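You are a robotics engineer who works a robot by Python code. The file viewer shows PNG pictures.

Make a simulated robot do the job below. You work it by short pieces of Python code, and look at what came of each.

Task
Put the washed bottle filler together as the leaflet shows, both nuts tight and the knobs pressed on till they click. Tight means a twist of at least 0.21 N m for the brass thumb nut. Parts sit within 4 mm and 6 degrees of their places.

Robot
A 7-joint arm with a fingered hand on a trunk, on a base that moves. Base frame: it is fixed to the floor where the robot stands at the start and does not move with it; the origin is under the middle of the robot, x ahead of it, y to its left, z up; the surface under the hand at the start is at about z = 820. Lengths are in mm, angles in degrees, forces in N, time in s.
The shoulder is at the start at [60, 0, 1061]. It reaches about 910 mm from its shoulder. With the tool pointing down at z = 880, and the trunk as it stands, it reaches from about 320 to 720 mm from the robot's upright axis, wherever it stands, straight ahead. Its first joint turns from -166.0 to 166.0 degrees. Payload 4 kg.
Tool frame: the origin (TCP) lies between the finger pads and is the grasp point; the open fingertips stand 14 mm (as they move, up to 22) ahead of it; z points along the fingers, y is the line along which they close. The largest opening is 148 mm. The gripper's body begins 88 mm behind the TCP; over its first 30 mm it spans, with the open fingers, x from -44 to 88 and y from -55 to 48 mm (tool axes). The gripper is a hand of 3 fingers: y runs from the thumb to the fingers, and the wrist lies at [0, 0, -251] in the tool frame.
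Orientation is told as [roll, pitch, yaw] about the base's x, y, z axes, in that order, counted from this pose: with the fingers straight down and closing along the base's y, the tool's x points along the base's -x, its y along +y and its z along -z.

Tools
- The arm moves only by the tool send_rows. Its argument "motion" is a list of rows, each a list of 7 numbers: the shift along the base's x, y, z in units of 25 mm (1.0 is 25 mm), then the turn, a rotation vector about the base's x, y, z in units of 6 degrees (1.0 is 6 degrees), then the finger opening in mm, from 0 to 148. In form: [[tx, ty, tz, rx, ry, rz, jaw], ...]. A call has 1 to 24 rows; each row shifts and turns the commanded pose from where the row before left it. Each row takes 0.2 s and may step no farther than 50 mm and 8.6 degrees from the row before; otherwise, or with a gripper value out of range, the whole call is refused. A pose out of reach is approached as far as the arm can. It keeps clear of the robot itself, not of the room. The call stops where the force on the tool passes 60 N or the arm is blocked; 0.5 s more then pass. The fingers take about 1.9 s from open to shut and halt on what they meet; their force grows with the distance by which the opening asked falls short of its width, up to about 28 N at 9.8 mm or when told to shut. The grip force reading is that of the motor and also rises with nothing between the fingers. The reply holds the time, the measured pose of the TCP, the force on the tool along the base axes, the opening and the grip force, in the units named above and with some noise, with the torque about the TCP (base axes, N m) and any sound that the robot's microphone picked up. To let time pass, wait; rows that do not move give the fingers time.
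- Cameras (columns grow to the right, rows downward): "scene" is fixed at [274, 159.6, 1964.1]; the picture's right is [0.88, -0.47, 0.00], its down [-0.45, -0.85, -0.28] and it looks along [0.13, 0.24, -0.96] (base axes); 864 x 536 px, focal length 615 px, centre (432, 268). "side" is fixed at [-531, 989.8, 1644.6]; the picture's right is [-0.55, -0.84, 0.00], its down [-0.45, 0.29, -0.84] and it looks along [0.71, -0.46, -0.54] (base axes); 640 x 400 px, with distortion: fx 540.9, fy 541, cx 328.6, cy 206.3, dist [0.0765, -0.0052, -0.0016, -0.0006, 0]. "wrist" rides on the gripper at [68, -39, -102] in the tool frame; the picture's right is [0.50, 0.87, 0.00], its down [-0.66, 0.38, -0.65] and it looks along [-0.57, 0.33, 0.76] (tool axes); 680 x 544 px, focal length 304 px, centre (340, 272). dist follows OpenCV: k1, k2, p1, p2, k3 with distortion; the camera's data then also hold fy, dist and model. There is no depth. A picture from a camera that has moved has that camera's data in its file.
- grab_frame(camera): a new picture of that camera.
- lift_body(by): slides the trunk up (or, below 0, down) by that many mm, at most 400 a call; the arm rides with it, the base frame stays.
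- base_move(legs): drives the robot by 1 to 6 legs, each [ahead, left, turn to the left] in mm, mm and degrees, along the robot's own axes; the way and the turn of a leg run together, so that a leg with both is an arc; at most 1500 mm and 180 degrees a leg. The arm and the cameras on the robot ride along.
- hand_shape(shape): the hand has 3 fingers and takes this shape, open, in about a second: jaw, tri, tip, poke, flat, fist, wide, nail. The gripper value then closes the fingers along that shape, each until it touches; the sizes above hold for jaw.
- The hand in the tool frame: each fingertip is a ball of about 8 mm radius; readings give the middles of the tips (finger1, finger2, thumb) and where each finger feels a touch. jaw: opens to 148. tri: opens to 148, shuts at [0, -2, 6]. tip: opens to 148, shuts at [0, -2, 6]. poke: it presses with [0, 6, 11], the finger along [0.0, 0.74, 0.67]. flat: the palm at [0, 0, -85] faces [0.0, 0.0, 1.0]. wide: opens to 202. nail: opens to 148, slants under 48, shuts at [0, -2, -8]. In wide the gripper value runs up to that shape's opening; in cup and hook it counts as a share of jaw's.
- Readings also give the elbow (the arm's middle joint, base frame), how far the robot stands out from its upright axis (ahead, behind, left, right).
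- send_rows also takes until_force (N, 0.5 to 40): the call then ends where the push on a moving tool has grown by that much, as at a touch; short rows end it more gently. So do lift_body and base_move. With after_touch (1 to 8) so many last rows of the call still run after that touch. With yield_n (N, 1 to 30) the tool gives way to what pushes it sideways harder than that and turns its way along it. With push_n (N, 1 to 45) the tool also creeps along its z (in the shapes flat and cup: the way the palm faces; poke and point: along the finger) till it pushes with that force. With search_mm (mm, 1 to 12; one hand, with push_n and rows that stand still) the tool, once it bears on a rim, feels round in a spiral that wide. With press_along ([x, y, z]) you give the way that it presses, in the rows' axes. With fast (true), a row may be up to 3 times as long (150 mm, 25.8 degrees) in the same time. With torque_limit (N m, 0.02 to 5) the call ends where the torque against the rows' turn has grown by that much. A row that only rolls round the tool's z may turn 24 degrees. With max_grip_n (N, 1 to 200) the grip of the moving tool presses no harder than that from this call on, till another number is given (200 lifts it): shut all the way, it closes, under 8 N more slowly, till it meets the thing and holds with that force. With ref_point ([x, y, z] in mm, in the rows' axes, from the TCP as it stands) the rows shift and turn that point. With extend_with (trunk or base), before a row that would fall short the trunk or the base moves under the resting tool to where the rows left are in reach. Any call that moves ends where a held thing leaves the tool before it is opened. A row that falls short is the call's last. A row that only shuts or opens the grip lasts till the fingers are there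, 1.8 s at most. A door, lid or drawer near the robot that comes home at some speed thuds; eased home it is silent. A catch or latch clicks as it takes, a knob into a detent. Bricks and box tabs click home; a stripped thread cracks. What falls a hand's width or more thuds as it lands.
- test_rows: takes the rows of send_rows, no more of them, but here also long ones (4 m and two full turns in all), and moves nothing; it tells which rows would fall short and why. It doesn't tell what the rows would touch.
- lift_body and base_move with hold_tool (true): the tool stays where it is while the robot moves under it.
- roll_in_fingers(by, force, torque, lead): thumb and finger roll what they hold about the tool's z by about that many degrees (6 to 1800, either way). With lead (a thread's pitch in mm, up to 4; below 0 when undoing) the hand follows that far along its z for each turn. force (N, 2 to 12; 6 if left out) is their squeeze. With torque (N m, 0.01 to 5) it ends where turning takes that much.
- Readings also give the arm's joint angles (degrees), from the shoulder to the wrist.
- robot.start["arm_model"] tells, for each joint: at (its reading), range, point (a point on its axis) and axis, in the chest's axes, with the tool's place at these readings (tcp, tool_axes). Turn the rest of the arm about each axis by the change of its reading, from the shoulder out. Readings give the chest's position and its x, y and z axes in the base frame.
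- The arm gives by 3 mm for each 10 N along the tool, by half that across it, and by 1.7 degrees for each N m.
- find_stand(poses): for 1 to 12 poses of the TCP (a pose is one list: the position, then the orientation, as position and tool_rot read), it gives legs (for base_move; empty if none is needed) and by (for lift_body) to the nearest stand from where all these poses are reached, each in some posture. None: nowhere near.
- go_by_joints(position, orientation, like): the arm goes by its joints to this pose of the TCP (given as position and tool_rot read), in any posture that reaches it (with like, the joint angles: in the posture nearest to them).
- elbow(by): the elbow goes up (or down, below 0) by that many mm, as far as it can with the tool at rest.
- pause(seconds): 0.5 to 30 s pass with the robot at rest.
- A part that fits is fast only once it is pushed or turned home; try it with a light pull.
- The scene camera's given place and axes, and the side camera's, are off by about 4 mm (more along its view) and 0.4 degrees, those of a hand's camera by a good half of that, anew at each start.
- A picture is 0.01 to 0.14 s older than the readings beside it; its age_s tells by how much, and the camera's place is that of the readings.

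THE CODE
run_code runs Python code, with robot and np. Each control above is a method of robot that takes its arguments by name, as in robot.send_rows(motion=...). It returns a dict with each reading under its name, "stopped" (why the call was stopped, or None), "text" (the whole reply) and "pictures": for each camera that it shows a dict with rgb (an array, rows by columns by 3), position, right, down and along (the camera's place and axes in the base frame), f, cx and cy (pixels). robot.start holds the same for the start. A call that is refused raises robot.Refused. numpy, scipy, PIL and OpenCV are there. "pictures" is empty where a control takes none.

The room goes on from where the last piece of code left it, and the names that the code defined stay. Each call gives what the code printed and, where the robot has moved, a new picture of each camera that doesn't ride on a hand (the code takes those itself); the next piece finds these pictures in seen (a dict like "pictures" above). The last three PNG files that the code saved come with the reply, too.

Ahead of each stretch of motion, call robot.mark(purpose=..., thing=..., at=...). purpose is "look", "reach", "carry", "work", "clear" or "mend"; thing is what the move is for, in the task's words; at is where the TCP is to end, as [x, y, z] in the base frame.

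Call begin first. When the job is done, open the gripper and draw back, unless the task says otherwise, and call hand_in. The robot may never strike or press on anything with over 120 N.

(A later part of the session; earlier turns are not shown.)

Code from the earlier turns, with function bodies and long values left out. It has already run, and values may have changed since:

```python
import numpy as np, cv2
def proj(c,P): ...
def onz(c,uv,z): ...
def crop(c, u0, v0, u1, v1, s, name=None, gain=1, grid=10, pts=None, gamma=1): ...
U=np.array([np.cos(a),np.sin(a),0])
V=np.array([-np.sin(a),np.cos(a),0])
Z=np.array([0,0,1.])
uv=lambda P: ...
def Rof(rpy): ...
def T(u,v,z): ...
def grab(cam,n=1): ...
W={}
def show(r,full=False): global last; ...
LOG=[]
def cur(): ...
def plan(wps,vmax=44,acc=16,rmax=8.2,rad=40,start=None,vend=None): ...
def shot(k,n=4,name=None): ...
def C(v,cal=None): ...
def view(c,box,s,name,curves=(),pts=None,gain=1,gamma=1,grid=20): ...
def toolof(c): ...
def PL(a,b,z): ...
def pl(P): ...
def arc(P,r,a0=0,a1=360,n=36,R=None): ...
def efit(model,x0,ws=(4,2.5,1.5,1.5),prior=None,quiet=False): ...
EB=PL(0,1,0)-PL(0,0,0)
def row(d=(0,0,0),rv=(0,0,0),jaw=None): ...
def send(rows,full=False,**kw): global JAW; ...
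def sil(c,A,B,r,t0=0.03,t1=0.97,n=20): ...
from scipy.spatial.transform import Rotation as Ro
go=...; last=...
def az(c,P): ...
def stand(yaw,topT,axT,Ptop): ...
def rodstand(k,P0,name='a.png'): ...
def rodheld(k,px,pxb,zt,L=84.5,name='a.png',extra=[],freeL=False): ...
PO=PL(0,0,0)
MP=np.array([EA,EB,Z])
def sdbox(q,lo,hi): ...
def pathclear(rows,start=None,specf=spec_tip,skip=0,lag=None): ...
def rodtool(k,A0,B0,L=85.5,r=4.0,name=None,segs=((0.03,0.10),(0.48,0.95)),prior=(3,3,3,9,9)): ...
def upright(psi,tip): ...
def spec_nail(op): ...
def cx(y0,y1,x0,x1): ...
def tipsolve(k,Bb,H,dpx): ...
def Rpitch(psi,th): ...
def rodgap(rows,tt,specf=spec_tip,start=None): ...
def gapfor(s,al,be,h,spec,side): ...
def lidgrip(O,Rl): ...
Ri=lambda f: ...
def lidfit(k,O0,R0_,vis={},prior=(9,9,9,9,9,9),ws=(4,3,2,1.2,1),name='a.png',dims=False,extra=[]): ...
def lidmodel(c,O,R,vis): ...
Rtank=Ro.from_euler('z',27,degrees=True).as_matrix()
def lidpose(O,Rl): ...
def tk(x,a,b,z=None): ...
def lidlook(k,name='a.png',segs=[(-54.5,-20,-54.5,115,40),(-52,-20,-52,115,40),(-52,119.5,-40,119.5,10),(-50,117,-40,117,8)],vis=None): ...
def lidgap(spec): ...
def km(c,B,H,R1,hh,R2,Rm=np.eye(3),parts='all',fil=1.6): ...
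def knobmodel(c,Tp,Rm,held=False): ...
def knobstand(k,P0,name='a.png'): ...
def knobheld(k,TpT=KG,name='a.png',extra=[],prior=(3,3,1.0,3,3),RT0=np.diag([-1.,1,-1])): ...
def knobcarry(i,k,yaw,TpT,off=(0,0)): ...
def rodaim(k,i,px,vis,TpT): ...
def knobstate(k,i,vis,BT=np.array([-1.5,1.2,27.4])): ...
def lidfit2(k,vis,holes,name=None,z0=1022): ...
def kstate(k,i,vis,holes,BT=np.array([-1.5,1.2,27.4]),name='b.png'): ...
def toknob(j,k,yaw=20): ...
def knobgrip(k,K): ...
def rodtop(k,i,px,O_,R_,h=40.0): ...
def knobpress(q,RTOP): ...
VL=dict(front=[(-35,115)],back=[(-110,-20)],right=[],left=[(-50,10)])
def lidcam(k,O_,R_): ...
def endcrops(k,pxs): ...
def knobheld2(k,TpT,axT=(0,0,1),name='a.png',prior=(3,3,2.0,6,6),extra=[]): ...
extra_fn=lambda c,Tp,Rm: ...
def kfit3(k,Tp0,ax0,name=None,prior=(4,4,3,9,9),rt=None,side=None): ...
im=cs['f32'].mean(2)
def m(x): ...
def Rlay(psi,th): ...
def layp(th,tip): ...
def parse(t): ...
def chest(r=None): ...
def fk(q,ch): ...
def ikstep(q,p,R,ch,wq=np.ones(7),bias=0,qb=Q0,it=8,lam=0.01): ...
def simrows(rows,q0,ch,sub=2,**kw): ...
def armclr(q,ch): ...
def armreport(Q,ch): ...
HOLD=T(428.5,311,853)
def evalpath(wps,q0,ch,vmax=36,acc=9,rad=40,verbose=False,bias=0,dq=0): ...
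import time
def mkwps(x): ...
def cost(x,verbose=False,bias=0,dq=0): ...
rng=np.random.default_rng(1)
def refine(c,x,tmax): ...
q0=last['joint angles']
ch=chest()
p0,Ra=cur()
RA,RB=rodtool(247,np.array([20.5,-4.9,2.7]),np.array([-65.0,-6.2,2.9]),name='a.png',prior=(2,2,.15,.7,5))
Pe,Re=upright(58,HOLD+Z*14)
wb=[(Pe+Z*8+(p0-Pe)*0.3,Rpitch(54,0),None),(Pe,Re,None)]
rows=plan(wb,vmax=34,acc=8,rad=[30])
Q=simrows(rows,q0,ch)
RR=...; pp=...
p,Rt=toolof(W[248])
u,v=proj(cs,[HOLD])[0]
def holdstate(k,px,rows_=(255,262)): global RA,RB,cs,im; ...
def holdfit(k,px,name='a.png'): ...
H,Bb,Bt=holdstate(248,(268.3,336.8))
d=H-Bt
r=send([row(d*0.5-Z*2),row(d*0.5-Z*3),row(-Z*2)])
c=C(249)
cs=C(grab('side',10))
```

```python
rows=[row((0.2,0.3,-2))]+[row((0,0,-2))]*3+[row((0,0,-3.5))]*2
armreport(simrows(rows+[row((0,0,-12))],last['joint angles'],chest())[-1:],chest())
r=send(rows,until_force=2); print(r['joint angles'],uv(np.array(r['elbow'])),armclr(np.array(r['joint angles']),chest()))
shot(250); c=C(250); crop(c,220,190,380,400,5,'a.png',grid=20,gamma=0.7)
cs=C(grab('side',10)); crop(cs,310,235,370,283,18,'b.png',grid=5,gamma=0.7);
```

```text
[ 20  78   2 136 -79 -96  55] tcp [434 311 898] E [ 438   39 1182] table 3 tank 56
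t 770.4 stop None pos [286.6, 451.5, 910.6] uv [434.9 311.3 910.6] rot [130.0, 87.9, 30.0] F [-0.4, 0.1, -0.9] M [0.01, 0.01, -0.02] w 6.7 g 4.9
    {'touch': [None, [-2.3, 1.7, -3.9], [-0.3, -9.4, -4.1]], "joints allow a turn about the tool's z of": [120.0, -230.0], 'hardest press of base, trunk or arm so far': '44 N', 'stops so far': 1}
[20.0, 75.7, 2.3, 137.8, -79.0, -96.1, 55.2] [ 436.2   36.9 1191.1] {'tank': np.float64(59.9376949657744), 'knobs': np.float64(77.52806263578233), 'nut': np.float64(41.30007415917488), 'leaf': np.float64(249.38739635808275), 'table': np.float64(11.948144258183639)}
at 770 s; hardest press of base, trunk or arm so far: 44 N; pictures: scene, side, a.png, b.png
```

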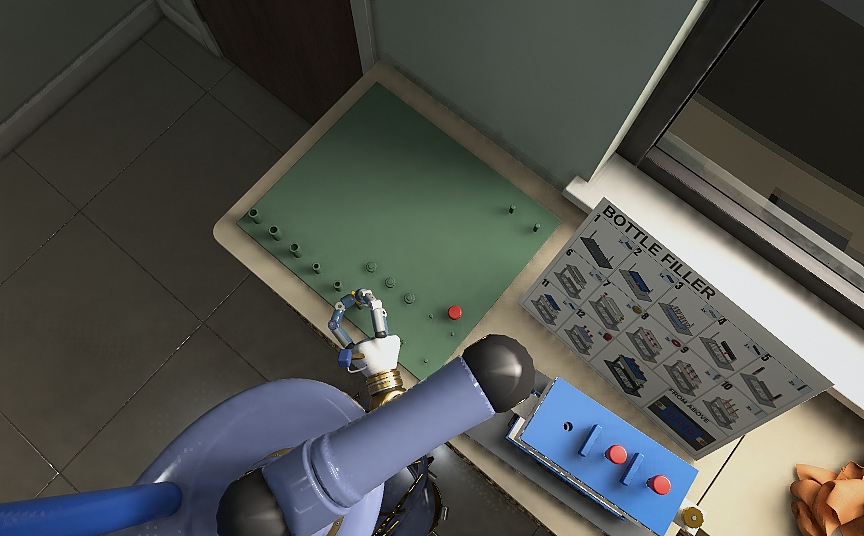

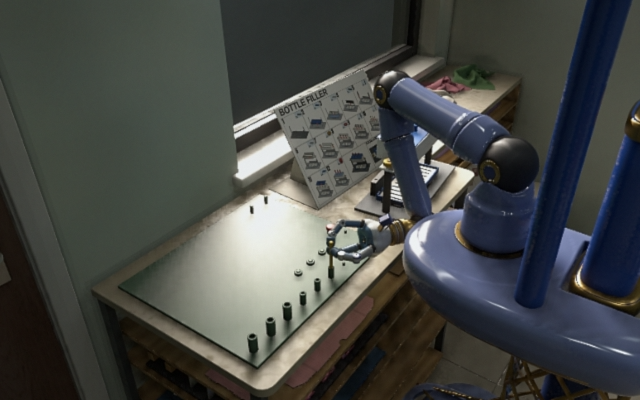

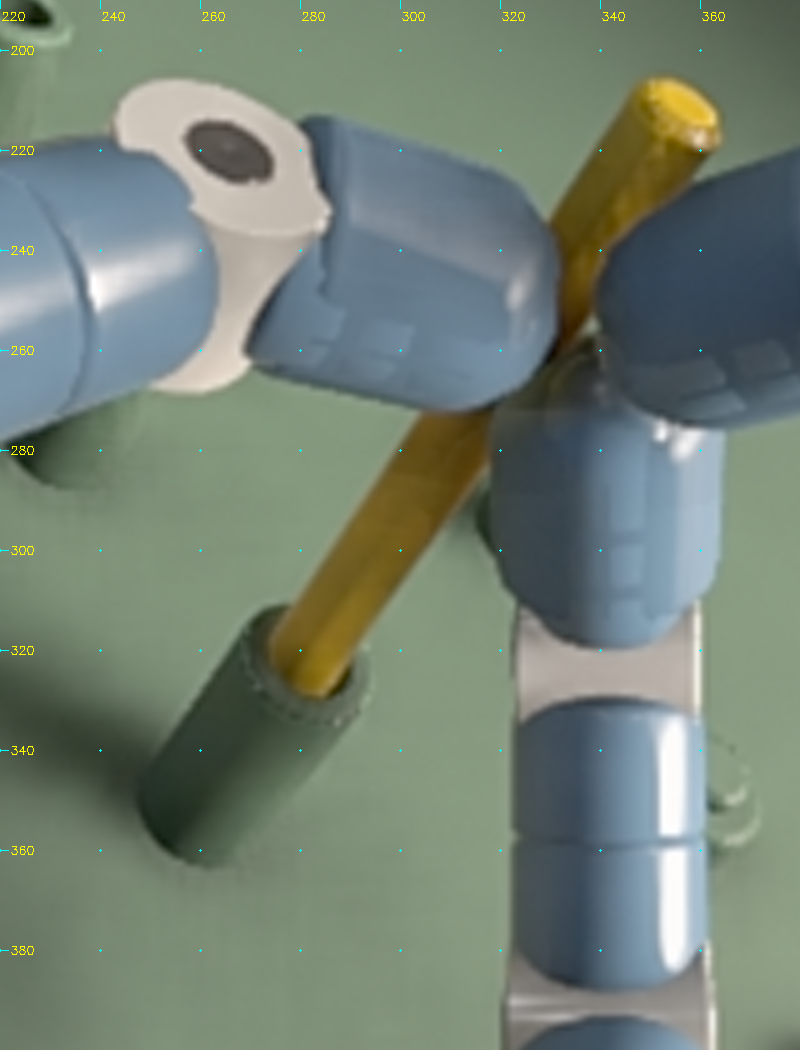

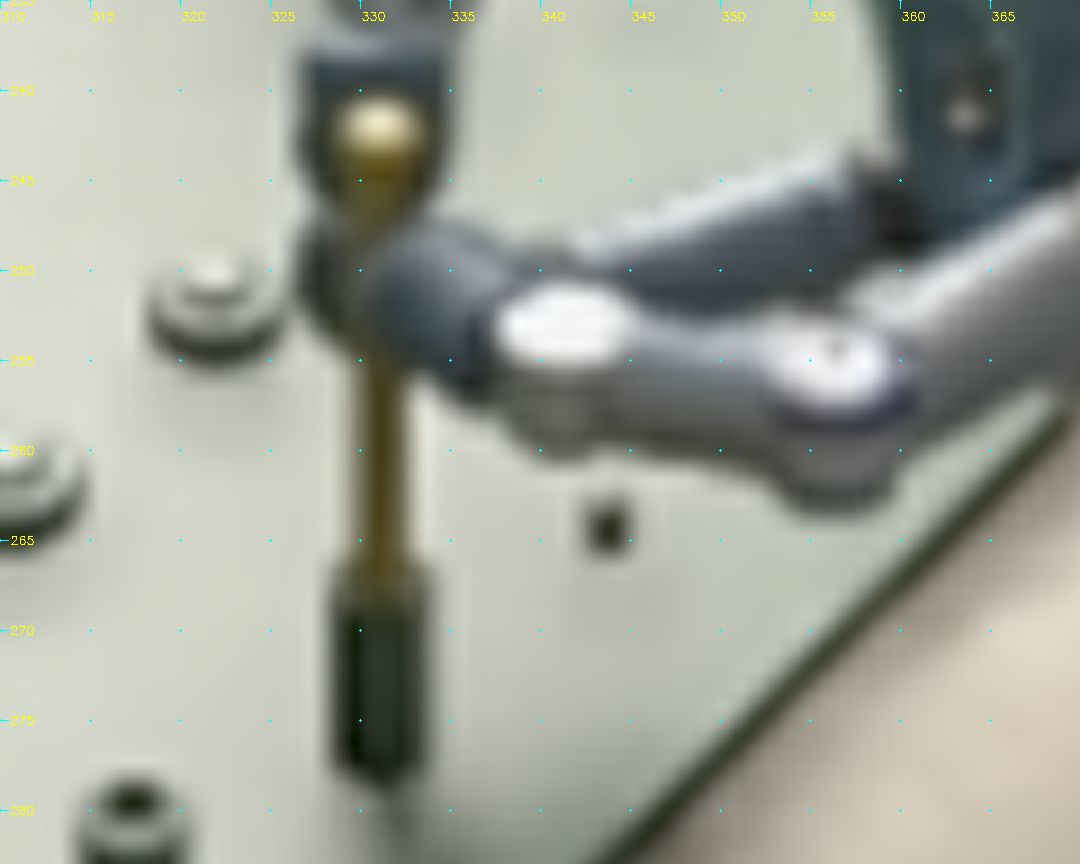

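```python
r=send([row((0,0,-3.7))]*3,until_force=2.5)
robot.mark(purpose='mend',thing='rod',at=[float(v) for v in cur()[0]])
r=send([row(jaw=18)]); print(r['joint angles'],uv(np.array(r['elbow'])),armclr(np.array(r['joint angles']),chest()))
shot(251); c=C(251); crop(c,220,190,380,400,5,'a.png',grid=20,gamma=0.7)
cs=C(grab('side',10)); crop(cs,310,235,370,283,18,'b.png',grid=5,gamma=0.7);
```

```text
t 771.4 stop None pos [287.1, 450.8, 898.6] uv [435.1 310.4 898.6] rot [130.5, 88.0, 30.3] F [0.4, -0.9, 0.1] M [-0.04, -0.01, -0.01] w 6.7 g 5.1
    {'touch': [None, [-1.6, 0.4, -4.1], [0.2, -9.4, -4.1]], "joints allow a turn about the tool's z of": [120.0, -230.0], 'hardest press of base, trunk or arm so far': '44 N', 'stops so far': 1}
t 772.4 stop None pos [287.1, 450.9, 898.7] uv [435.1 310.5 898.7] rot [129.5, 88.1, 29.3] F [-0.6, 0.1, -0.4] M [0.02, 0.0, -0.04] w 17.4 g 0.1
    {'mean force': [-0.05, -0.13, -0.15], "joints allow a turn about the tool's z of": [120.0, -230.0], 'hardest press of base, trunk or arm so far': '44 N', 'stops so far': 1}
[20.1, 77.6, 2.3, 136.2, -79.1, -96.1, 55.0] [ 438.    39.  1183.3] {'tank': np.float64(55.86884701551101), 'knobs': np.float64(73.24581605484784), 'nut': np.float64(33.70045032727049), 'leaf': np.float64(246.55310994464753), 'table': np.float64(3.128270066568831)}
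at 773 s; hardest press of base, trunk or arm so far: 44 N; pictures: scene, side, a.png, b.png
```

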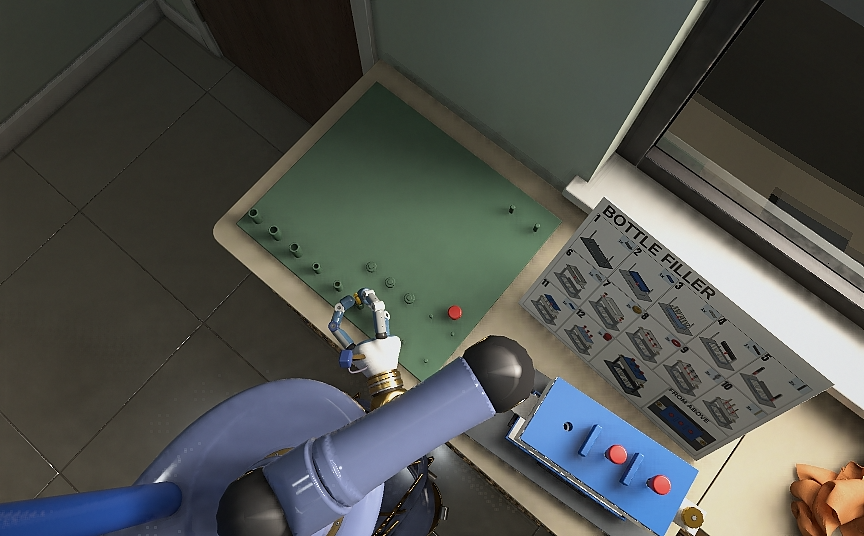

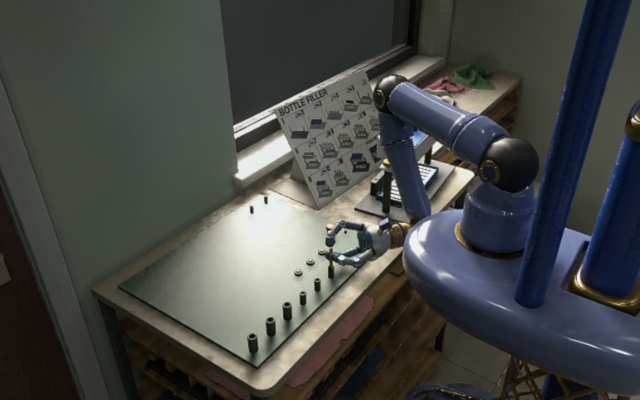

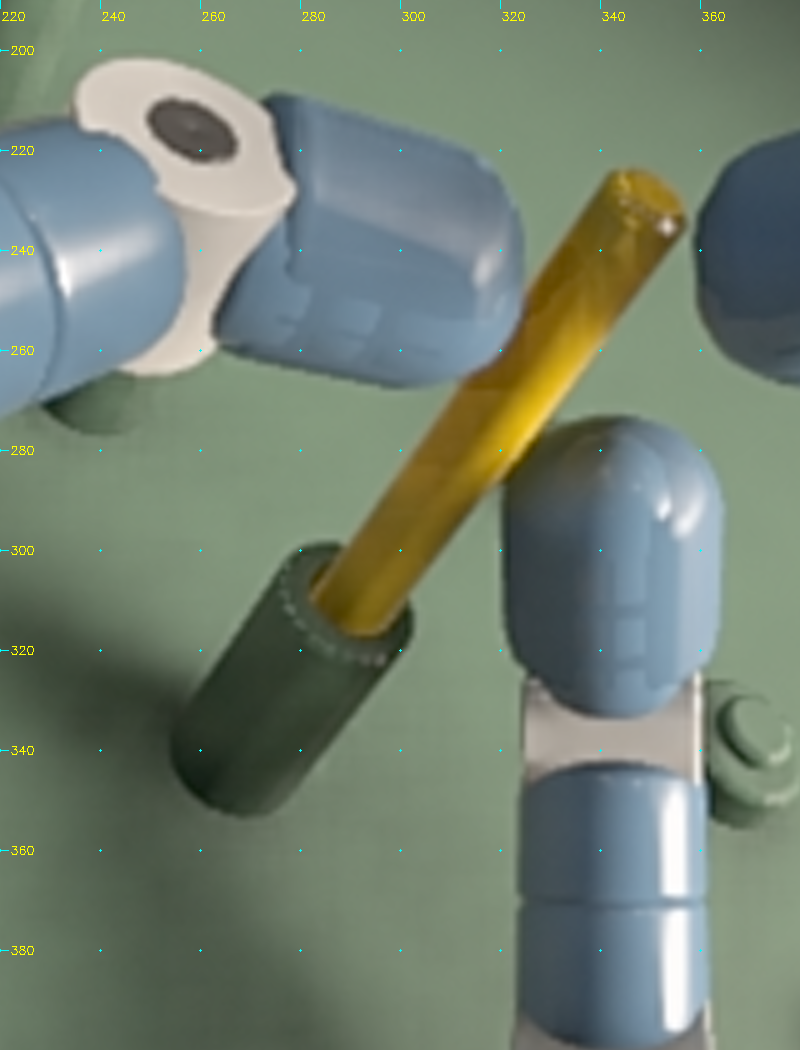

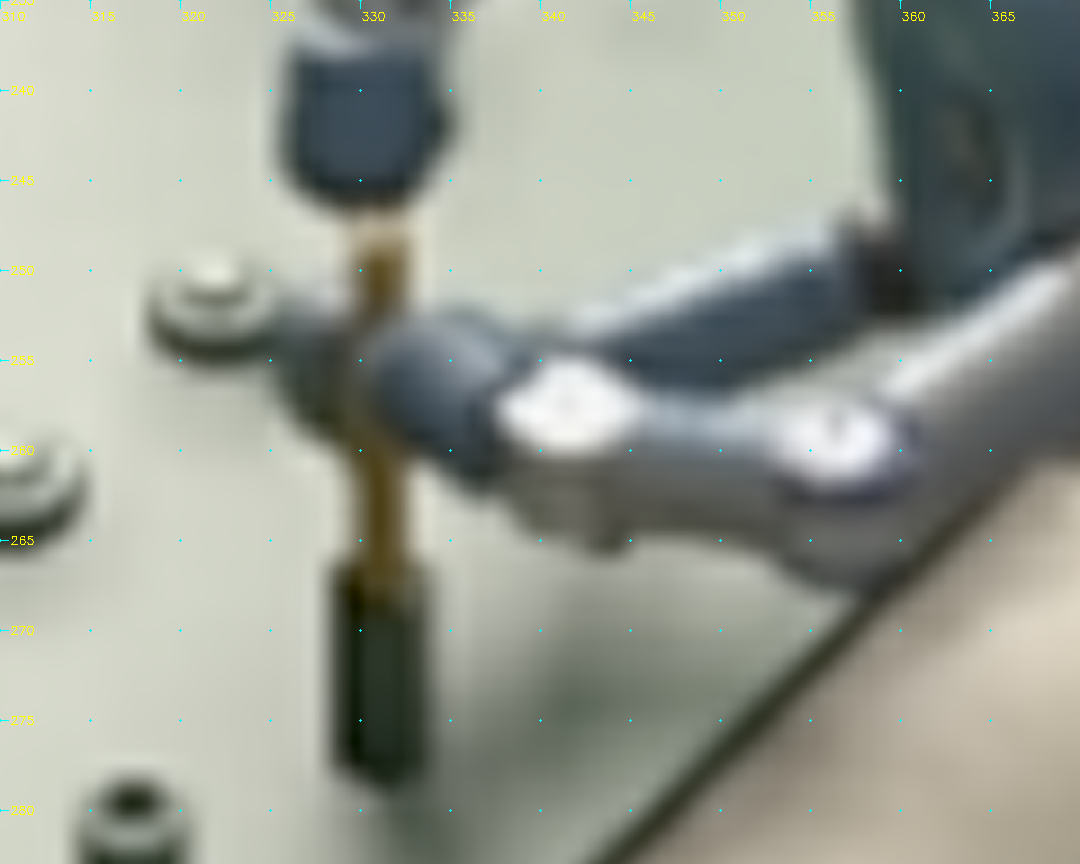

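```python
q0=last['joint angles']; ch=chest(); p0,Ra=cur(); TOPH=T(428.5,311,909)
def mk2(x):
    Rg=Rof([0,0,x[10]]); Ph=TOPH+Z*52-Rg@np.array([-1.6,0.4,0])
    return [(p0+Z*30+U*3,Ra,None),(T(*x[0:3]),Rpitch(x[3],x[4]),30),(T(*x[5:8]),Rpitch(x[8],x[9]),50),(Ph,Rg,70)]
def cost2(x,verbose=False):
    rows=plan(mk2(x),vmax=42,acc=11,rad=[12,40,30]); qq=np.array(q0); Q=simrows(rows,qq,ch,sub=1,it=3)
    pp,RR=cur(); off=fk(qq,ch)[0]-pp; c=len(rows)*1.0; cl=1e9; qp=qq; pen=0; L=0
    for i,(w,q) in enumerate(zip(rows,Q)):
        pp=pp+25*np.array(w[:3]); RR=Ro.from_rotvec(np.radians(6*np.array(w[3:6]))).as_matrix()@RR; L+=25*np.linalg.norm(w[:3])
        pf,Rf,P,A=fk(q,ch); pts=np.array([P[3]+(P[5]-P[3])*t for t in np.linspace(0,1,7)]); q_=(pts-PO)@MP.T
        d=min((sdbox(q_,[-53,-120,964],[56.5,120,1030])-62).min(),(sdbox(q_,[-20,120,815],[20,182,992])-58).min()); cl=min(cl,d) if i>2 else cl
        pen+=max(0,q[3]-142.5)*1.0+max(0,abs(q[5])-98)*0.5+max(0,np.abs(q-qp).max()-14)*0.5+np.linalg.norm(pf-off-pp)*0.3; qp=q
        if verbose: print(q.round(0).astype(int),'tcp',uv(pp).round(0).astype(int),'E',uv(P[3]).round(0).astype(int),'W',uv(P[5]).round(0).astype(int),round(d))
    return c+pen+max(0,75-cl)*0.6+L*0.03+abs(Q[-1][2])*0.1
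lo=np.array([430,300,950,40,15,430,300,960,30,55,-110]); hi=np.array([560,420,1020,110,50,540,400,1030,130,88,-30])
cost=cost2; t0=time.time(); S=[]
while time.time()-t0<12:
    x=lo+(hi-lo)*rng.random(len(lo)); S.append((cost2(x),x))
S.sort(key=lambda s:s[0]); R2=[refine(*s,8) for s in S[:3]]; R2.sort(key=lambda s:s[0])
for s in R2: print(round(s[0],1),s[1].round(0))
cost2(R2[0][1],True)
```

```text
27.4 [ 540.  409.  950.   56.   23.  458.  398.  962.   30.   77. -110.]
28.8 [460. 415. 988.  85.  25. 489. 357. 982.  97.  68. -53.]
29.3 [551. 407. 954.  67.  27. 497. 353. 972.  92.  65. -55.]
[ 20  76   2 137 -79 -96  55] tcp [436 310 906] E [ 437   38 1191] W [302  99 901] 42
[ 20  72   3 140 -78 -95  57] tcp [439 312 924] E [ 434   41 1214] W [305 100 921] 54
[ 17  66   6 142 -70 -90  61] tcp [459 331 933] E [ 430   63 1252] W [324 120 950] 70
[ 12  57  11 142 -58 -81  68] tcp [488 358 939] E [ 418   97 1300] W [353 153 986] 93
[  7  48  14 140 -49 -69  76] tcp [517 387 945] E [ 396  129 1343] W [ 385  189 1023] 122
[  3  41  16 141 -41 -57  82] tcp [523 399 949] E [ 369  150 1377] W [ 392  215 1058] 154
[  0  35  18 141 -33 -46  86] tcp [520 403 952] E [ 341  166 1403] W [ 391  238 1090] 186
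[ -4  29  19 141 -27 -35  90] tcp [512 404 954] E [ 313  178 1424] W [ 389  260 1118] 218
[ -8  24  20 140 -21 -23  93] tcp [501 404 956] E [ 288  187 1438] W [ 387  282 1143] 249
[-13  21  19 138 -14 -11  94] tcp [490 402 958] E [ 268  197 1448] W [ 388  304 1165] 279
[-21  19  13 134  -9   1  95] tcp [478 400 959] E [ 252  211 1453] W [ 392  327 1183] 307
[-27  18   8 130  -7  13  98] tcp [466 394 961] E [ 243  221 1454] W [ 400  346 1198] 330
[-27  18   8 127  -7  23  97] tcp [452 379 962] E [ 244  221 1454] W [ 411  353 1208] 341
[-21  18  11 128  -6  29  87] tcp [442 351 962] E [ 246  209 1456] W [ 419  336 1211] 327
[-18  17  12 128  -6  32  81] tcp [435 331 961] E [ 247  202 1456] W [ 424  323 1212] 317
[-17  17  13 128  -6  34  77] tcp [431 318 961] E [ 247  199 1457] W [ 427  316 1212] 311
[-16  17  13 129  -6  35  76] tcp [429 312 961] E [ 248  198 1457] W [ 428  313 1212] 309
at 773 s; hardest press of base, trunk or arm so far: 44 N; pictures: none, as the robot has not moved
```

```python
x=np.array([530,400,952,58,23,462,385,964,42,76,-75.]); print(cost2(x,True))
wps=mk2(x); rows=plan(wps,vmax=42,acc=11,rad=[12,40,30])
print(rodgap(rows,TOPH+Z*3,specf=spec_nail)[:6])
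Q=simrows(rows,q0,ch); assert min(min(armclr(q,ch)[k] for k in ('tank','nut','knobs')) for q in Q)>33 and Q[:,3].max()<144.5
robot.mark(purpose='mend',thing='rod',at=[float(v) for v in TOPH-Z*5])
r=go(wps,vmax=42,acc=11,rad=[12,40,30]); assert r is not None and not r['stopped']
print(r['joint angles'],uv(np.array(r['elbow'])))
r=robot.hand_shape(shape='tip'); LOG.append(r['text']); show(r); JAW=min(148,r['grip_width'])
rows=[row((0,0,z),jaw=j) for z,j in ((-1,125),(-2,105),(-4,85),(-5,65),(-5,48),(-4,34),(-3,24),(-2,24))]
r=send(rows,max_grip_n=8)
shot(252,name='w.png'); P1=rodstand(252,TOPH)
```

```text
[ 20  76   2 137 -79 -96  55] tcp [436 310 906] E [ 437   38 1191] W [302  99 901] 42
[ 20  72   3 140 -78 -95  56] tcp [439 312 924] E [ 434   41 1213] W [304 100 920] 54
[ 17  65   6 142 -70 -90  61] tcp [458 330 934] E [ 429   63 1254] W [324 119 951] 70
[ 12  56  10 143 -59 -80  69] tcp [485 357 941] E [ 415   97 1305] W [354 149 990] 93
[  7  47  13 141 -51 -68  78] tcp [510 381 947] E [ 390  129 1350] W [ 382  182 1029] 118
[  3  39  15 142 -45 -57  83] tcp [514 391 951] E [ 362  148 1384] W [ 390  204 1064] 146
[  0  33  16 142 -41 -45  89] tcp [511 394 954] E [ 333  162 1410] W [ 392  225 1096] 177
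[ -2  27  18 141 -38 -33  94] tcp [504 394 956] E [ 306  171 1429] W [ 394  245 1125] 207
[ -4  23  20 140 -37 -21 100] tcp [496 392 958] E [ 284  176 1442] W [ 395  266 1150] 238
[ -2  21  26 137 -39  -7 107] tcp [486 390 960] E [ 271  174 1449] W [ 398  287 1171] 267
[  6  22  39 134 -42   7 112] tcp [475 386 961] E [ 274  159 1448] W [ 405  308 1190] 294
[ 12  24  48 130 -40  20 109] tcp [463 378 963] E [ 284  146 1443] W [ 413  324 1203] 313
[ 15  26  52 129 -38  28 102] tcp [454 366 963] E [ 291  137 1439] W [ 419  328 1209] 320
[ 18  27  56 129 -38  32  94] tcp [447 353 963] E [ 294  127 1436] W [ 422  323 1211] 317
[ 21  28  58 129 -38  35  87] tcp [442 341 962] E [ 297  117 1433] W [ 425  318 1212] 313
[ 23  29  60 129 -39  39  80] tcp [436 329 962] E [ 299  110 1431] W [ 426  315 1212] 310
[ 24  30  61 129 -40  41  76] tcp [432 320 961] E [ 301  106 1429] W [ 427  314 1212] 309
[ 25  30  62 129 -40  43  73] tcp [429 315 961] E [ 302  104 1428] W [ 427  314 1212] 308
[ 25  30  62 129 -40  43  72] tcp [428 313 961] E [ 303  104 1427] W [ 428  314 1212] 308
33.965859027148824
[-1.4  2.4 21.6 29.6 45.4 54.9]
t 776.8 stop None pos [279.4, 450.9, 960.3] uv [428.  313.4 960.3] rot [-0.2, -0.1, -75.1] F [0.0, -1.1, -0.1] M [0.01, -0.03, -0.02] w 69.6 g 0.0
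    {"joints allow a turn about the tool's z of": [200.0, -270.0], 'hardest press of base, trunk or arm so far': '44 N', 'stops so far': 1}
[23.3, 29.2, 59.6, 128.7, -38.5, 42.5, 70.4] [ 300.8  111.5 1430.8]
t 777.7 stop None pos [279.3, 451.0, 960.3] uv [427.9 313.5 960.3] rot [-0.1, 0.0, -75.3] F [0.3, -0.3, 0.4] M [-0.02, 0.0, 0.03] w 140.5 g 0.0
    {'hardest press of base, trunk or arm so far': '44 N', 'stops so far': 1}
t 779.9 stop None pos [280.2, 449.9, 935.5] uv [428.3 312.2 935.5] rot [-0.1, 0.0, -75.3] F [0.3, -0.1, 0.3] M [0.02, 0.04, -0.02] w 26.6 g 0.1
    {"joints allow a turn about the tool's z of": [200.0, -270.0], 'hardest press of base, trunk or arm so far': '44 N', 'stops so far': 1}
fit [281.3  449.72 910.35   3.63] inl 74/80 med 0.16
[429.3 311.6 910.4] tool [-2.45301434  0.80508061 23.36464584]
at 780 s; hardest press of base, trunk or arm so far: 44 N; pictures: scene, side, w.png, a.png
```

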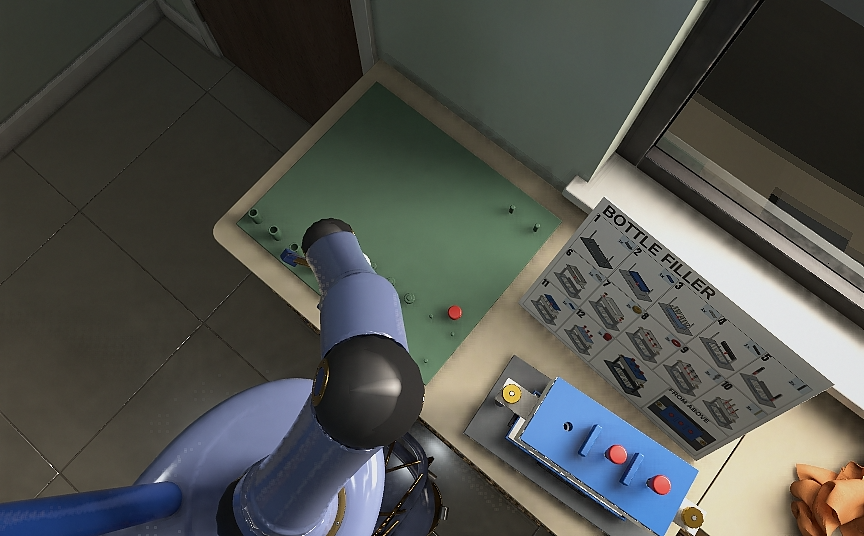

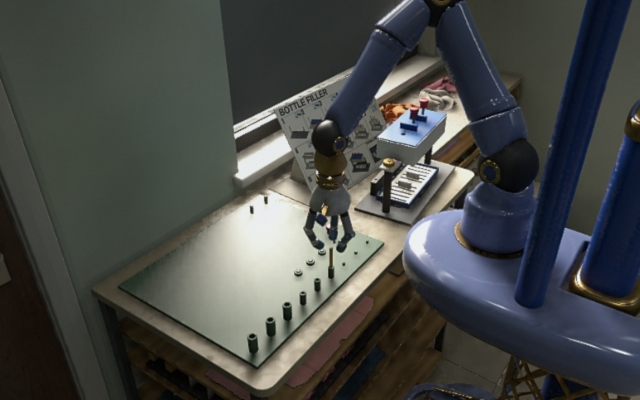

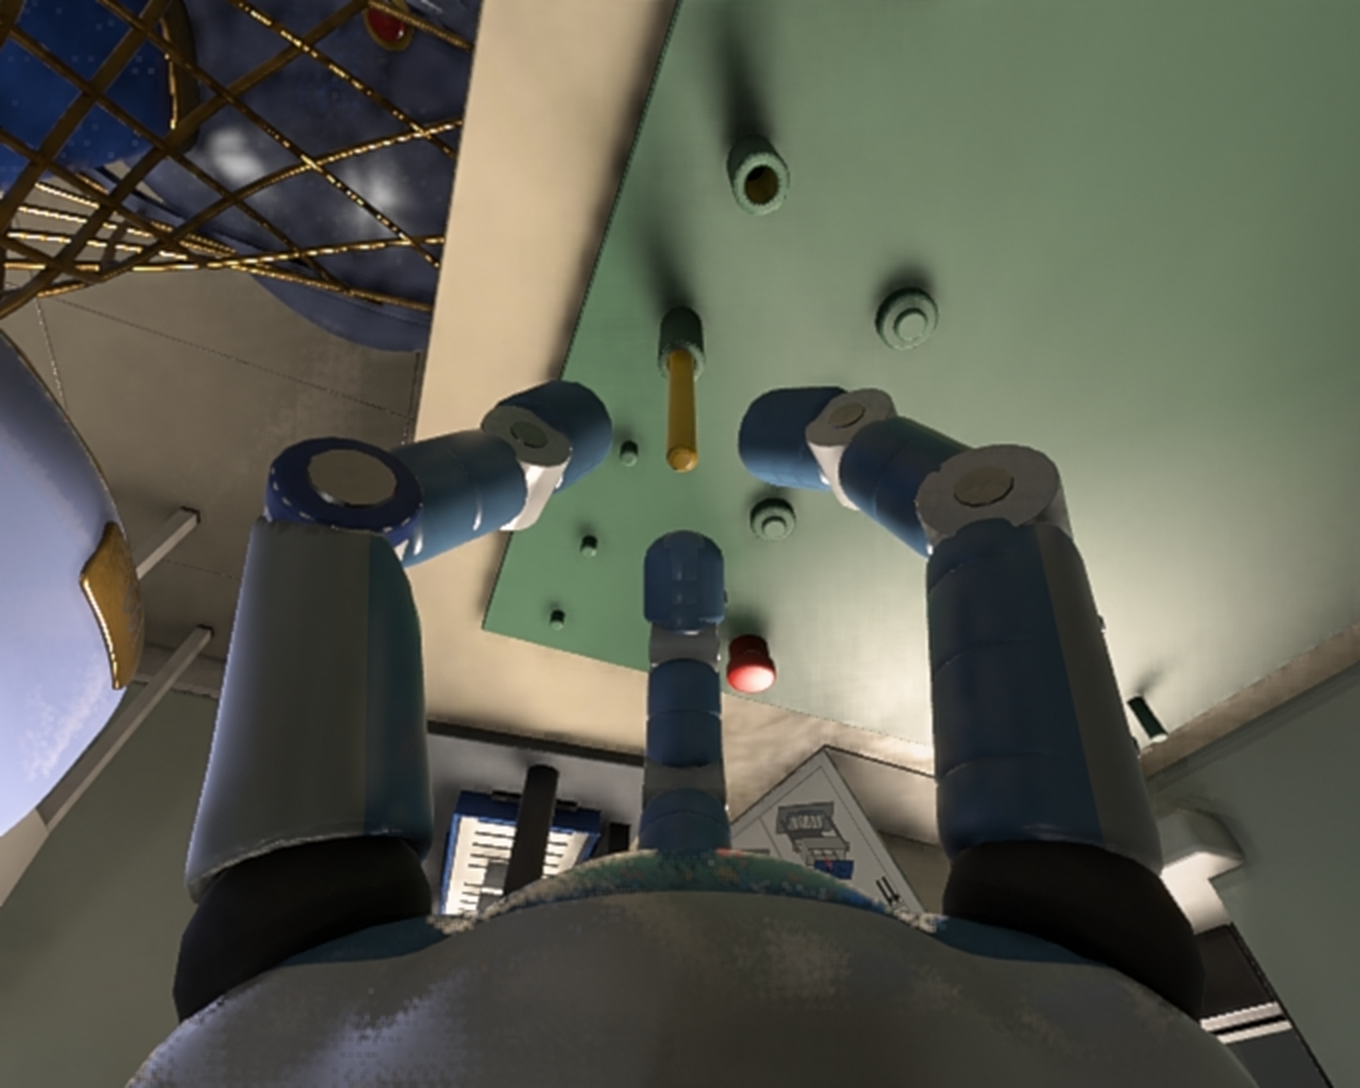

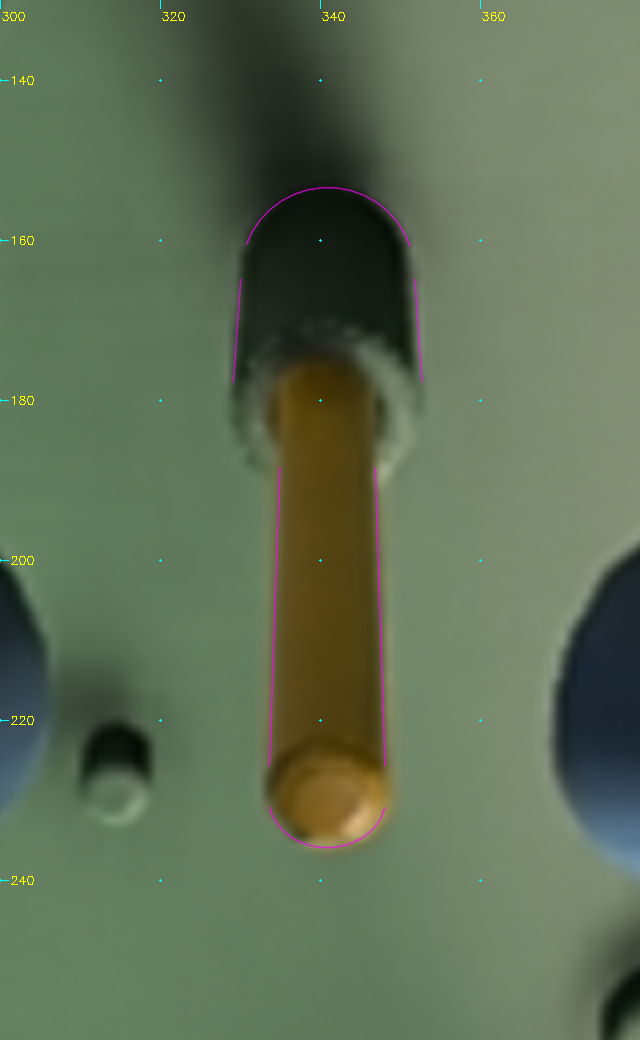

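```python
p,Rt=toolof(W[252]); d=P1-(p+Rt@np.array([-1.6,0.4,-6.0])); print(d); p0,_=cur(); assert np.linalg.norm(d[:2])<4
r=go([(p0+[d[0],d[1],d[2]*0.4],None,22),(p0+d,None,18)],vmax=14,acc=5,rad=5); assert r is not None and not r['stopped']
shot(253); crop(C(253),290,150,400,290,7,'b.png',grid=20,gamma=0.7)
r=send([row(jaw=0),row()],max_grip_n=8); print(r['fingertips'])
robot.mark(purpose='mend',thing='rod',at=[467.5,91,1055])
r=send([row((0,0,z)) for z in (4,9,13,14,10,4)]); print(r['fingertips'])
shot(254); crop(C(254),290,150,400,290,7,'a.png',grid=20,gamma=0.7);
```

```text
[  0.54333098  -0.74308342 -29.36540086]
t 781.2 stop None pos [281.7, 449.9, 906.9] uv [429.7 311.6 906.9] rot [-0.1, 0.0, -75.3] F [0.3, 0.2, -0.5] M [-0.01, 0.01, 0.01] w 18.4 g 0.0
    {"joints allow a turn about the tool's z of": [200.0, -270.0], 'hardest press of base, trunk or arm so far': '44 N', 'stops so far': 1}
t 782.5 stop None pos [281.7, 449.9, 906.9] uv [429.7 311.6 906.9] rot [-0.1, 0.0, -75.3] F [-0.8, 0.2, 0.2] M [0.05, 0.02, 0.0] w 5.4 g 7.7
    {'mean force': [0.09, -0.15, 0.42], 'touch': [[3.0, 4.3, 5.4], [-3.3, 3.1, 5.7], [-0.4, -2.4, 4.4]], "joints allow a turn about the tool's z of": [200.0, -270.0], 'hardest press of base, trunk or arm so far': '44 N', 'stops so far': 1}
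[[8.5, 4.4, 5.1], [-9.3, 4.4, 4.7], [-0.1, -9.1, 5.8]]
t 784.0 stop None pos [280.0, 450.4, 959.6] uv [428.3 312.7 959.6] rot [0.0, 0.0, -75.3] F [-0.3, -0.3, -0.1] M [-0.01, -0.02, 0.02] w 5.3 g 7.9
    {'touch': [[3.6, 2.4, 5.3], [-3.2, 3.2, 4.4], [0.4, -2.8, 5.2]], "joints allow a turn about the tool's z of": [200.0, -270.0], 'hardest press of base, trunk or arm so far': '44 N', 'stops so far': 1}
[[8.5, 4.4, 5.1], [-9.3, 4.4, 4.7], [-0.1, -9.1, 5.8]]
at 784 s; hardest press of base, trunk or arm so far: 44 N; pictures: scene, side, b.png, a.png
```

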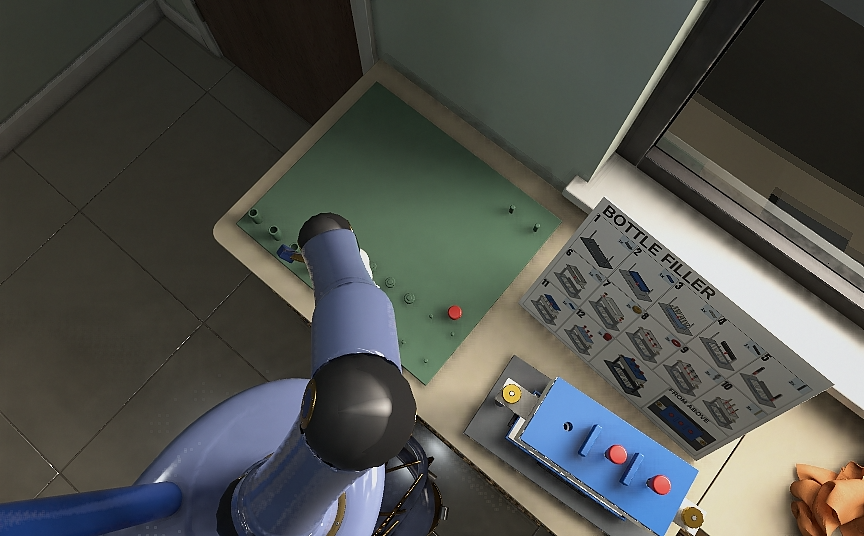

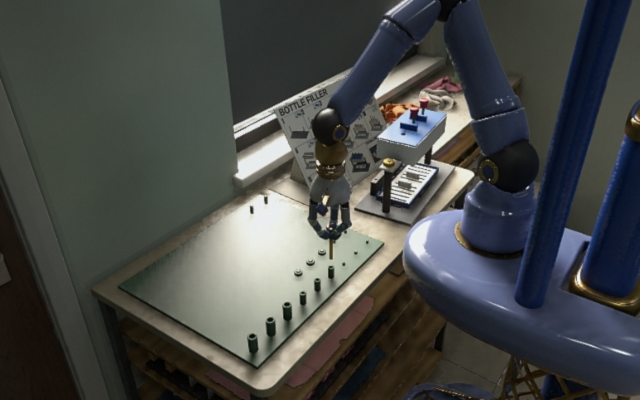

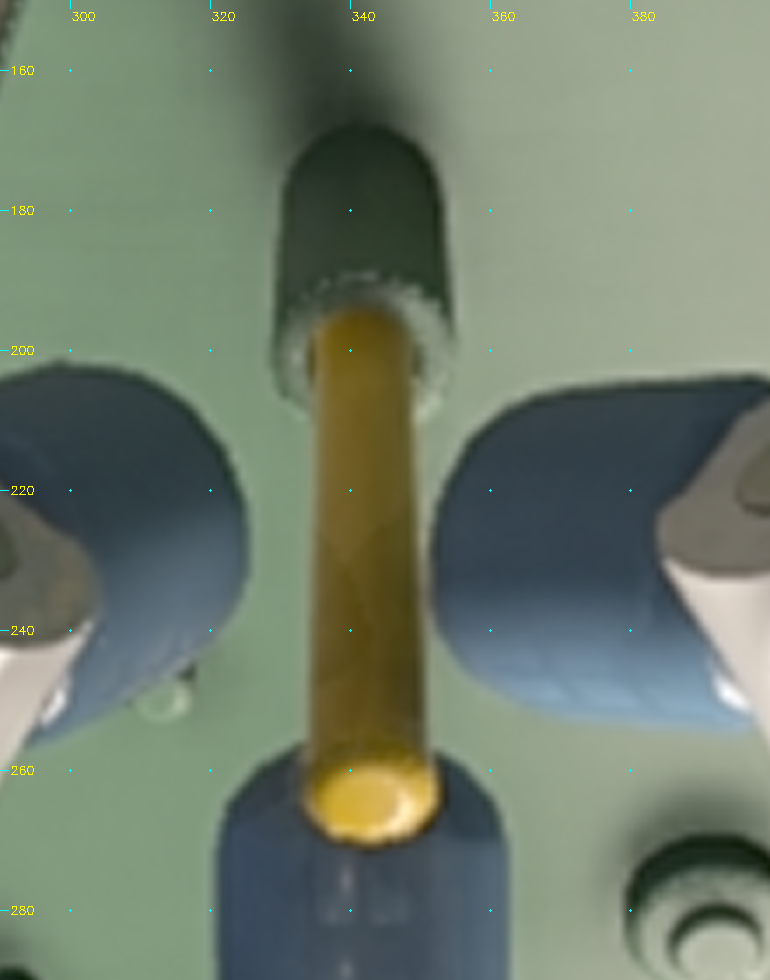

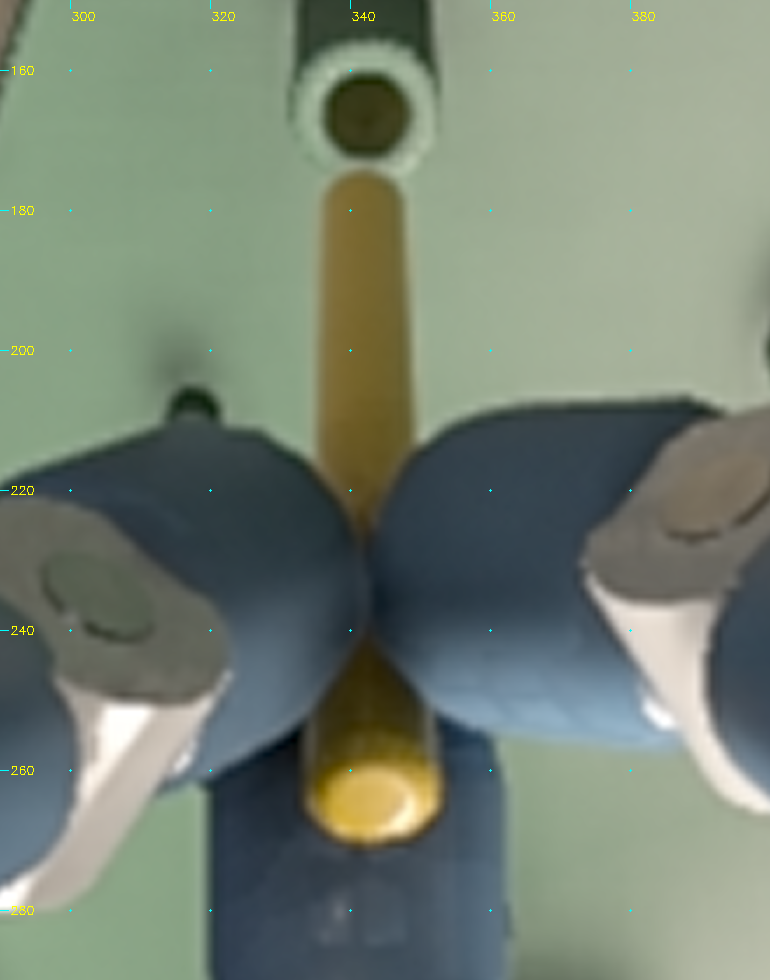

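```python
Pn,Rn=rodheld(254,(343,264.5),(342,174.5),-4.5,L=85.5,name='a.png')
p,Rt=toolof(W[254]); topT=Rt.T@(Pn-p); axT=Rt.T@-Rn[:,2]; tipT=topT+85.5*axT
q0=last['joint angles']; ch=chest(); p0,Ra=cur()
Ph,Rh=stand(15,topT,axT,np.array([467.6,90.8,1022+20+85.5]))
wps=[(p0+Z*60-V*25,Rof([0,0,-66]),None),(PL(0,215,1130),Rof([0,0,0]),None),(Ph+Z*6+EB*30,Rh,None),(Ph,Rh,None)]
rows=plan(wps,vmax=40,acc=9,rad=[40,70,15]); Q=simrows(rows,q0,ch); armreport(Q,ch)
pp,RR=cur()
for w in rows:
    pp=pp+25*np.array(w[:3]); RR=Ro.from_rotvec(np.radians(6*np.array(w[3:6]))).as_matrix()@RR; print(pl(pp+RR@tipT).round(0),end=' ')
print([x[1] for x in pathclear(rows,lag=8)])
```

```text
fit [ 2.7994e+02  4.4930e+02  9.6392e+02 -3.5000e-01 -1.5000e-01] inl 53/62 med 0.22
top [-0.61527124  0.76638728 -4.50014846] axis(tool) [-0.00550277  0.00216266  0.99998252] tip [280.15477724 448.7788774  878.42398952] tilt [-0.35074358 -0.14532594]
[ 25  28  61 129 -37  43  68] tcp [427 310 965] E [ 294  108 1433] table 201 tank 300
[ 29  27  64 129 -35  45  63] tcp [427 304 979] E [ 282  102 1439] table 215 tank 303
[ 36  24  70 128 -32  48  55] tcp [ 427  293 1001] E [ 262   93 1447] table 237 tank 307
[ 47  22  78 128 -29  51  43] tcp [ 429  272 1024] E [ 239   79 1454] nut 256 tank 296
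[ 59  23  86 128 -28  54  30] tcp [ 432  243 1040] E [ 221   59 1455] nut 243 tank 278
[ 68  25  93 128 -30  58  20] tcp [ 435  214 1054] E [ 208   34 1450] nut 231 tank 260
[ 75  29  98 127 -33  62  10] tcp [ 438  185 1067] E [ 196    6 1441] nut 222 tank 244
[ 81  34 101 125 -36  67   0] tcp [ 442  156 1081] E [ 186  -20 1429] nut 217 tank 232
[ 84  38 104 123 -39  72 -10] tcp [ 445  127 1094] E [ 177  -43 1416] knobs 208 tank 222
[ 87  42 105 120 -42  77 -21] tcp [ 448   98 1108] E [ 168  -63 1402] knobs 195 tank 216
[ 89  46 106 117 -44  83 -32] tcp [ 452   64 1120] E [ 161  -82 1386] knobs 181 tank 210
[ 90  50 106 113 -47  87 -44] tcp [ 455   25 1127] E [ 155  -98 1370] knobs 167 tank 204
[ 91  53 105 109 -51  90 -54] tcp [ 459  -14 1129] E [ 150 -112 1355] knobs 154 tank 198
[ 92  56 104 105 -53  93 -63] tcp [ 462  -48 1129] E [ 148 -121 1342] knobs 146 tank 197
[ 92  57 103 102 -55  94 -68] tcp [ 464  -72 1127] E [ 147 -127 1335] knobs 143 tank 195
[ 92  58 102 101 -56  95 -70] tcp [ 465  -86 1124] E [ 147 -130 1330] knobs 140 tank 192
[ 92  58 102 100 -57  95 -71] tcp [ 466  -92 1123] E [ 147 -131 1328] knobs 139 tank 191
[ -3. 472. 884.] [ -3. 466. 898.] [ -4. 456. 920.] [ -4. 434. 943.] [ -3. 406. 959.] [ -3. 377. 973.] [ -2. 348. 987.] [  -1.  319. 1000.] [  -0.  290. 1014.] [   0.  260. 1027.] [1.000e+00 2.260e+02 1.039e+03] [1.000e+00 1.880e+02 1.047e+03] [1.000e+00 1.480e+02 1.048e+03] [1.000e+00 1.150e+02 1.048e+03] [1.000e+00 9.100e+01 1.046e+03] [1.000e+00 7.600e+01 1.043e+03] [1.000e+00 7.000e+01 1.042e+03] [132.6, 146.7, 168.5, 191.4, 197.0, 180.6, 163.3, 146.0, 130.3, 120.9, 117.3, 104.7, 77.0, 57.5, 49.9, 47.0, 45.7]
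at 784 s; hardest press of base, trunk or arm so far: 44 N; pictures: a.png
```

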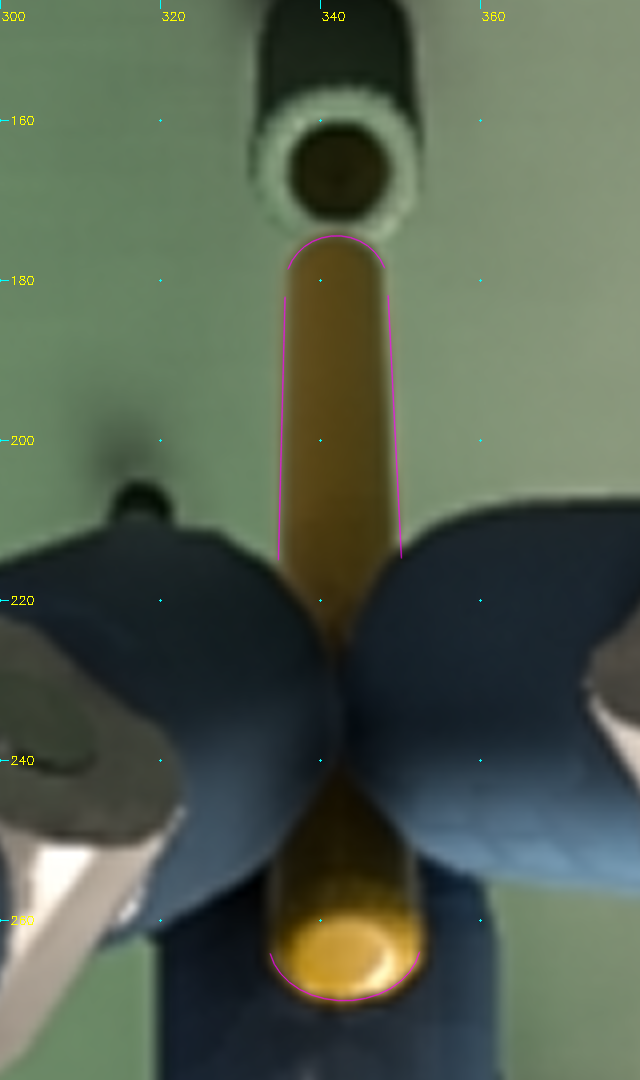

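```python
r=go(wps,vmax=40,acc=9,rad=[40,70,15]); assert r is not None and not r['stopped']
print(r['joint angles'],uv(np.array(r['elbow'])))
shot(255,name='w.png'); p,Rt=toolof(W[255])
O_,R_=lidfit2(255,VL,(-1,0,1),name='b.png'); Hh=O_+R_@np.array([0,70,0]); print(pl(O_),Hh,np.degrees(Ro.from_matrix(R_@Rtank.T).as_rotvec()))
Pn,Rn=rodheld(255,(343,264.5),(342,174.5),-4.5,L=85.5,name='a.png'); print('tip rel hole',R_.T@(Pn-85.5*Rn[:,2]-Hh))
```

```text
t 787.8 stop None pos [468.8, 88.9, 1123.1] uv [ 468.   -93.2 1123.1] rot [-0.1, 0.3, 15.0] F [-0.5, -0.7, -0.3] M [0.04, 0.01, 0.03] w 4.1 g 8.5
    {'touch': [[2.9, 3.7, 4.7], [-4.1, 2.5, 3.9], [-0.6, -3.3, 5.5]], "joints allow a turn about the tool's z of": [280.0, -110.0], 'hardest press of base, trunk or arm so far': '44 N', 'stops so far': 1}
[91.8, 58.5, 101.6, 99.6, -57.0, 95.1, -70.6] [ 146.1 -131.9 1327.7]
fit [ 5.01540e+02  2.66900e+01  1.02229e+03  1.00000e-01 -3.30000e-01  1.60000e-01  1.90000e-01  6.76000e+00] inl 128/126 med 0.08
[   1.78   -2.8  1022.29] [ 469.58723447   88.97218036 1022.21512409] [ 0.09732409 -0.33286986  0.16003746]
fit [ 4.6658e+02  8.9040e+01  1.1279e+03 -2.0000e-01  5.7000e-01] inl 66/62 med 0.10
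top [-0.77593815  1.04175919 -4.50942052] axis(tool) [0.00402222 0.00341203 0.99998609] tip [ 465.72859104   88.74419514 1042.40215887] tilt [-0.19622109  0.57312569]
tip rel hole [-3.41714013  1.53566572 20.20946223]
at 788 s; hardest press of base, trunk or arm so far: 44 N; pictures: scene, side, w.png, b.png, a.png
```

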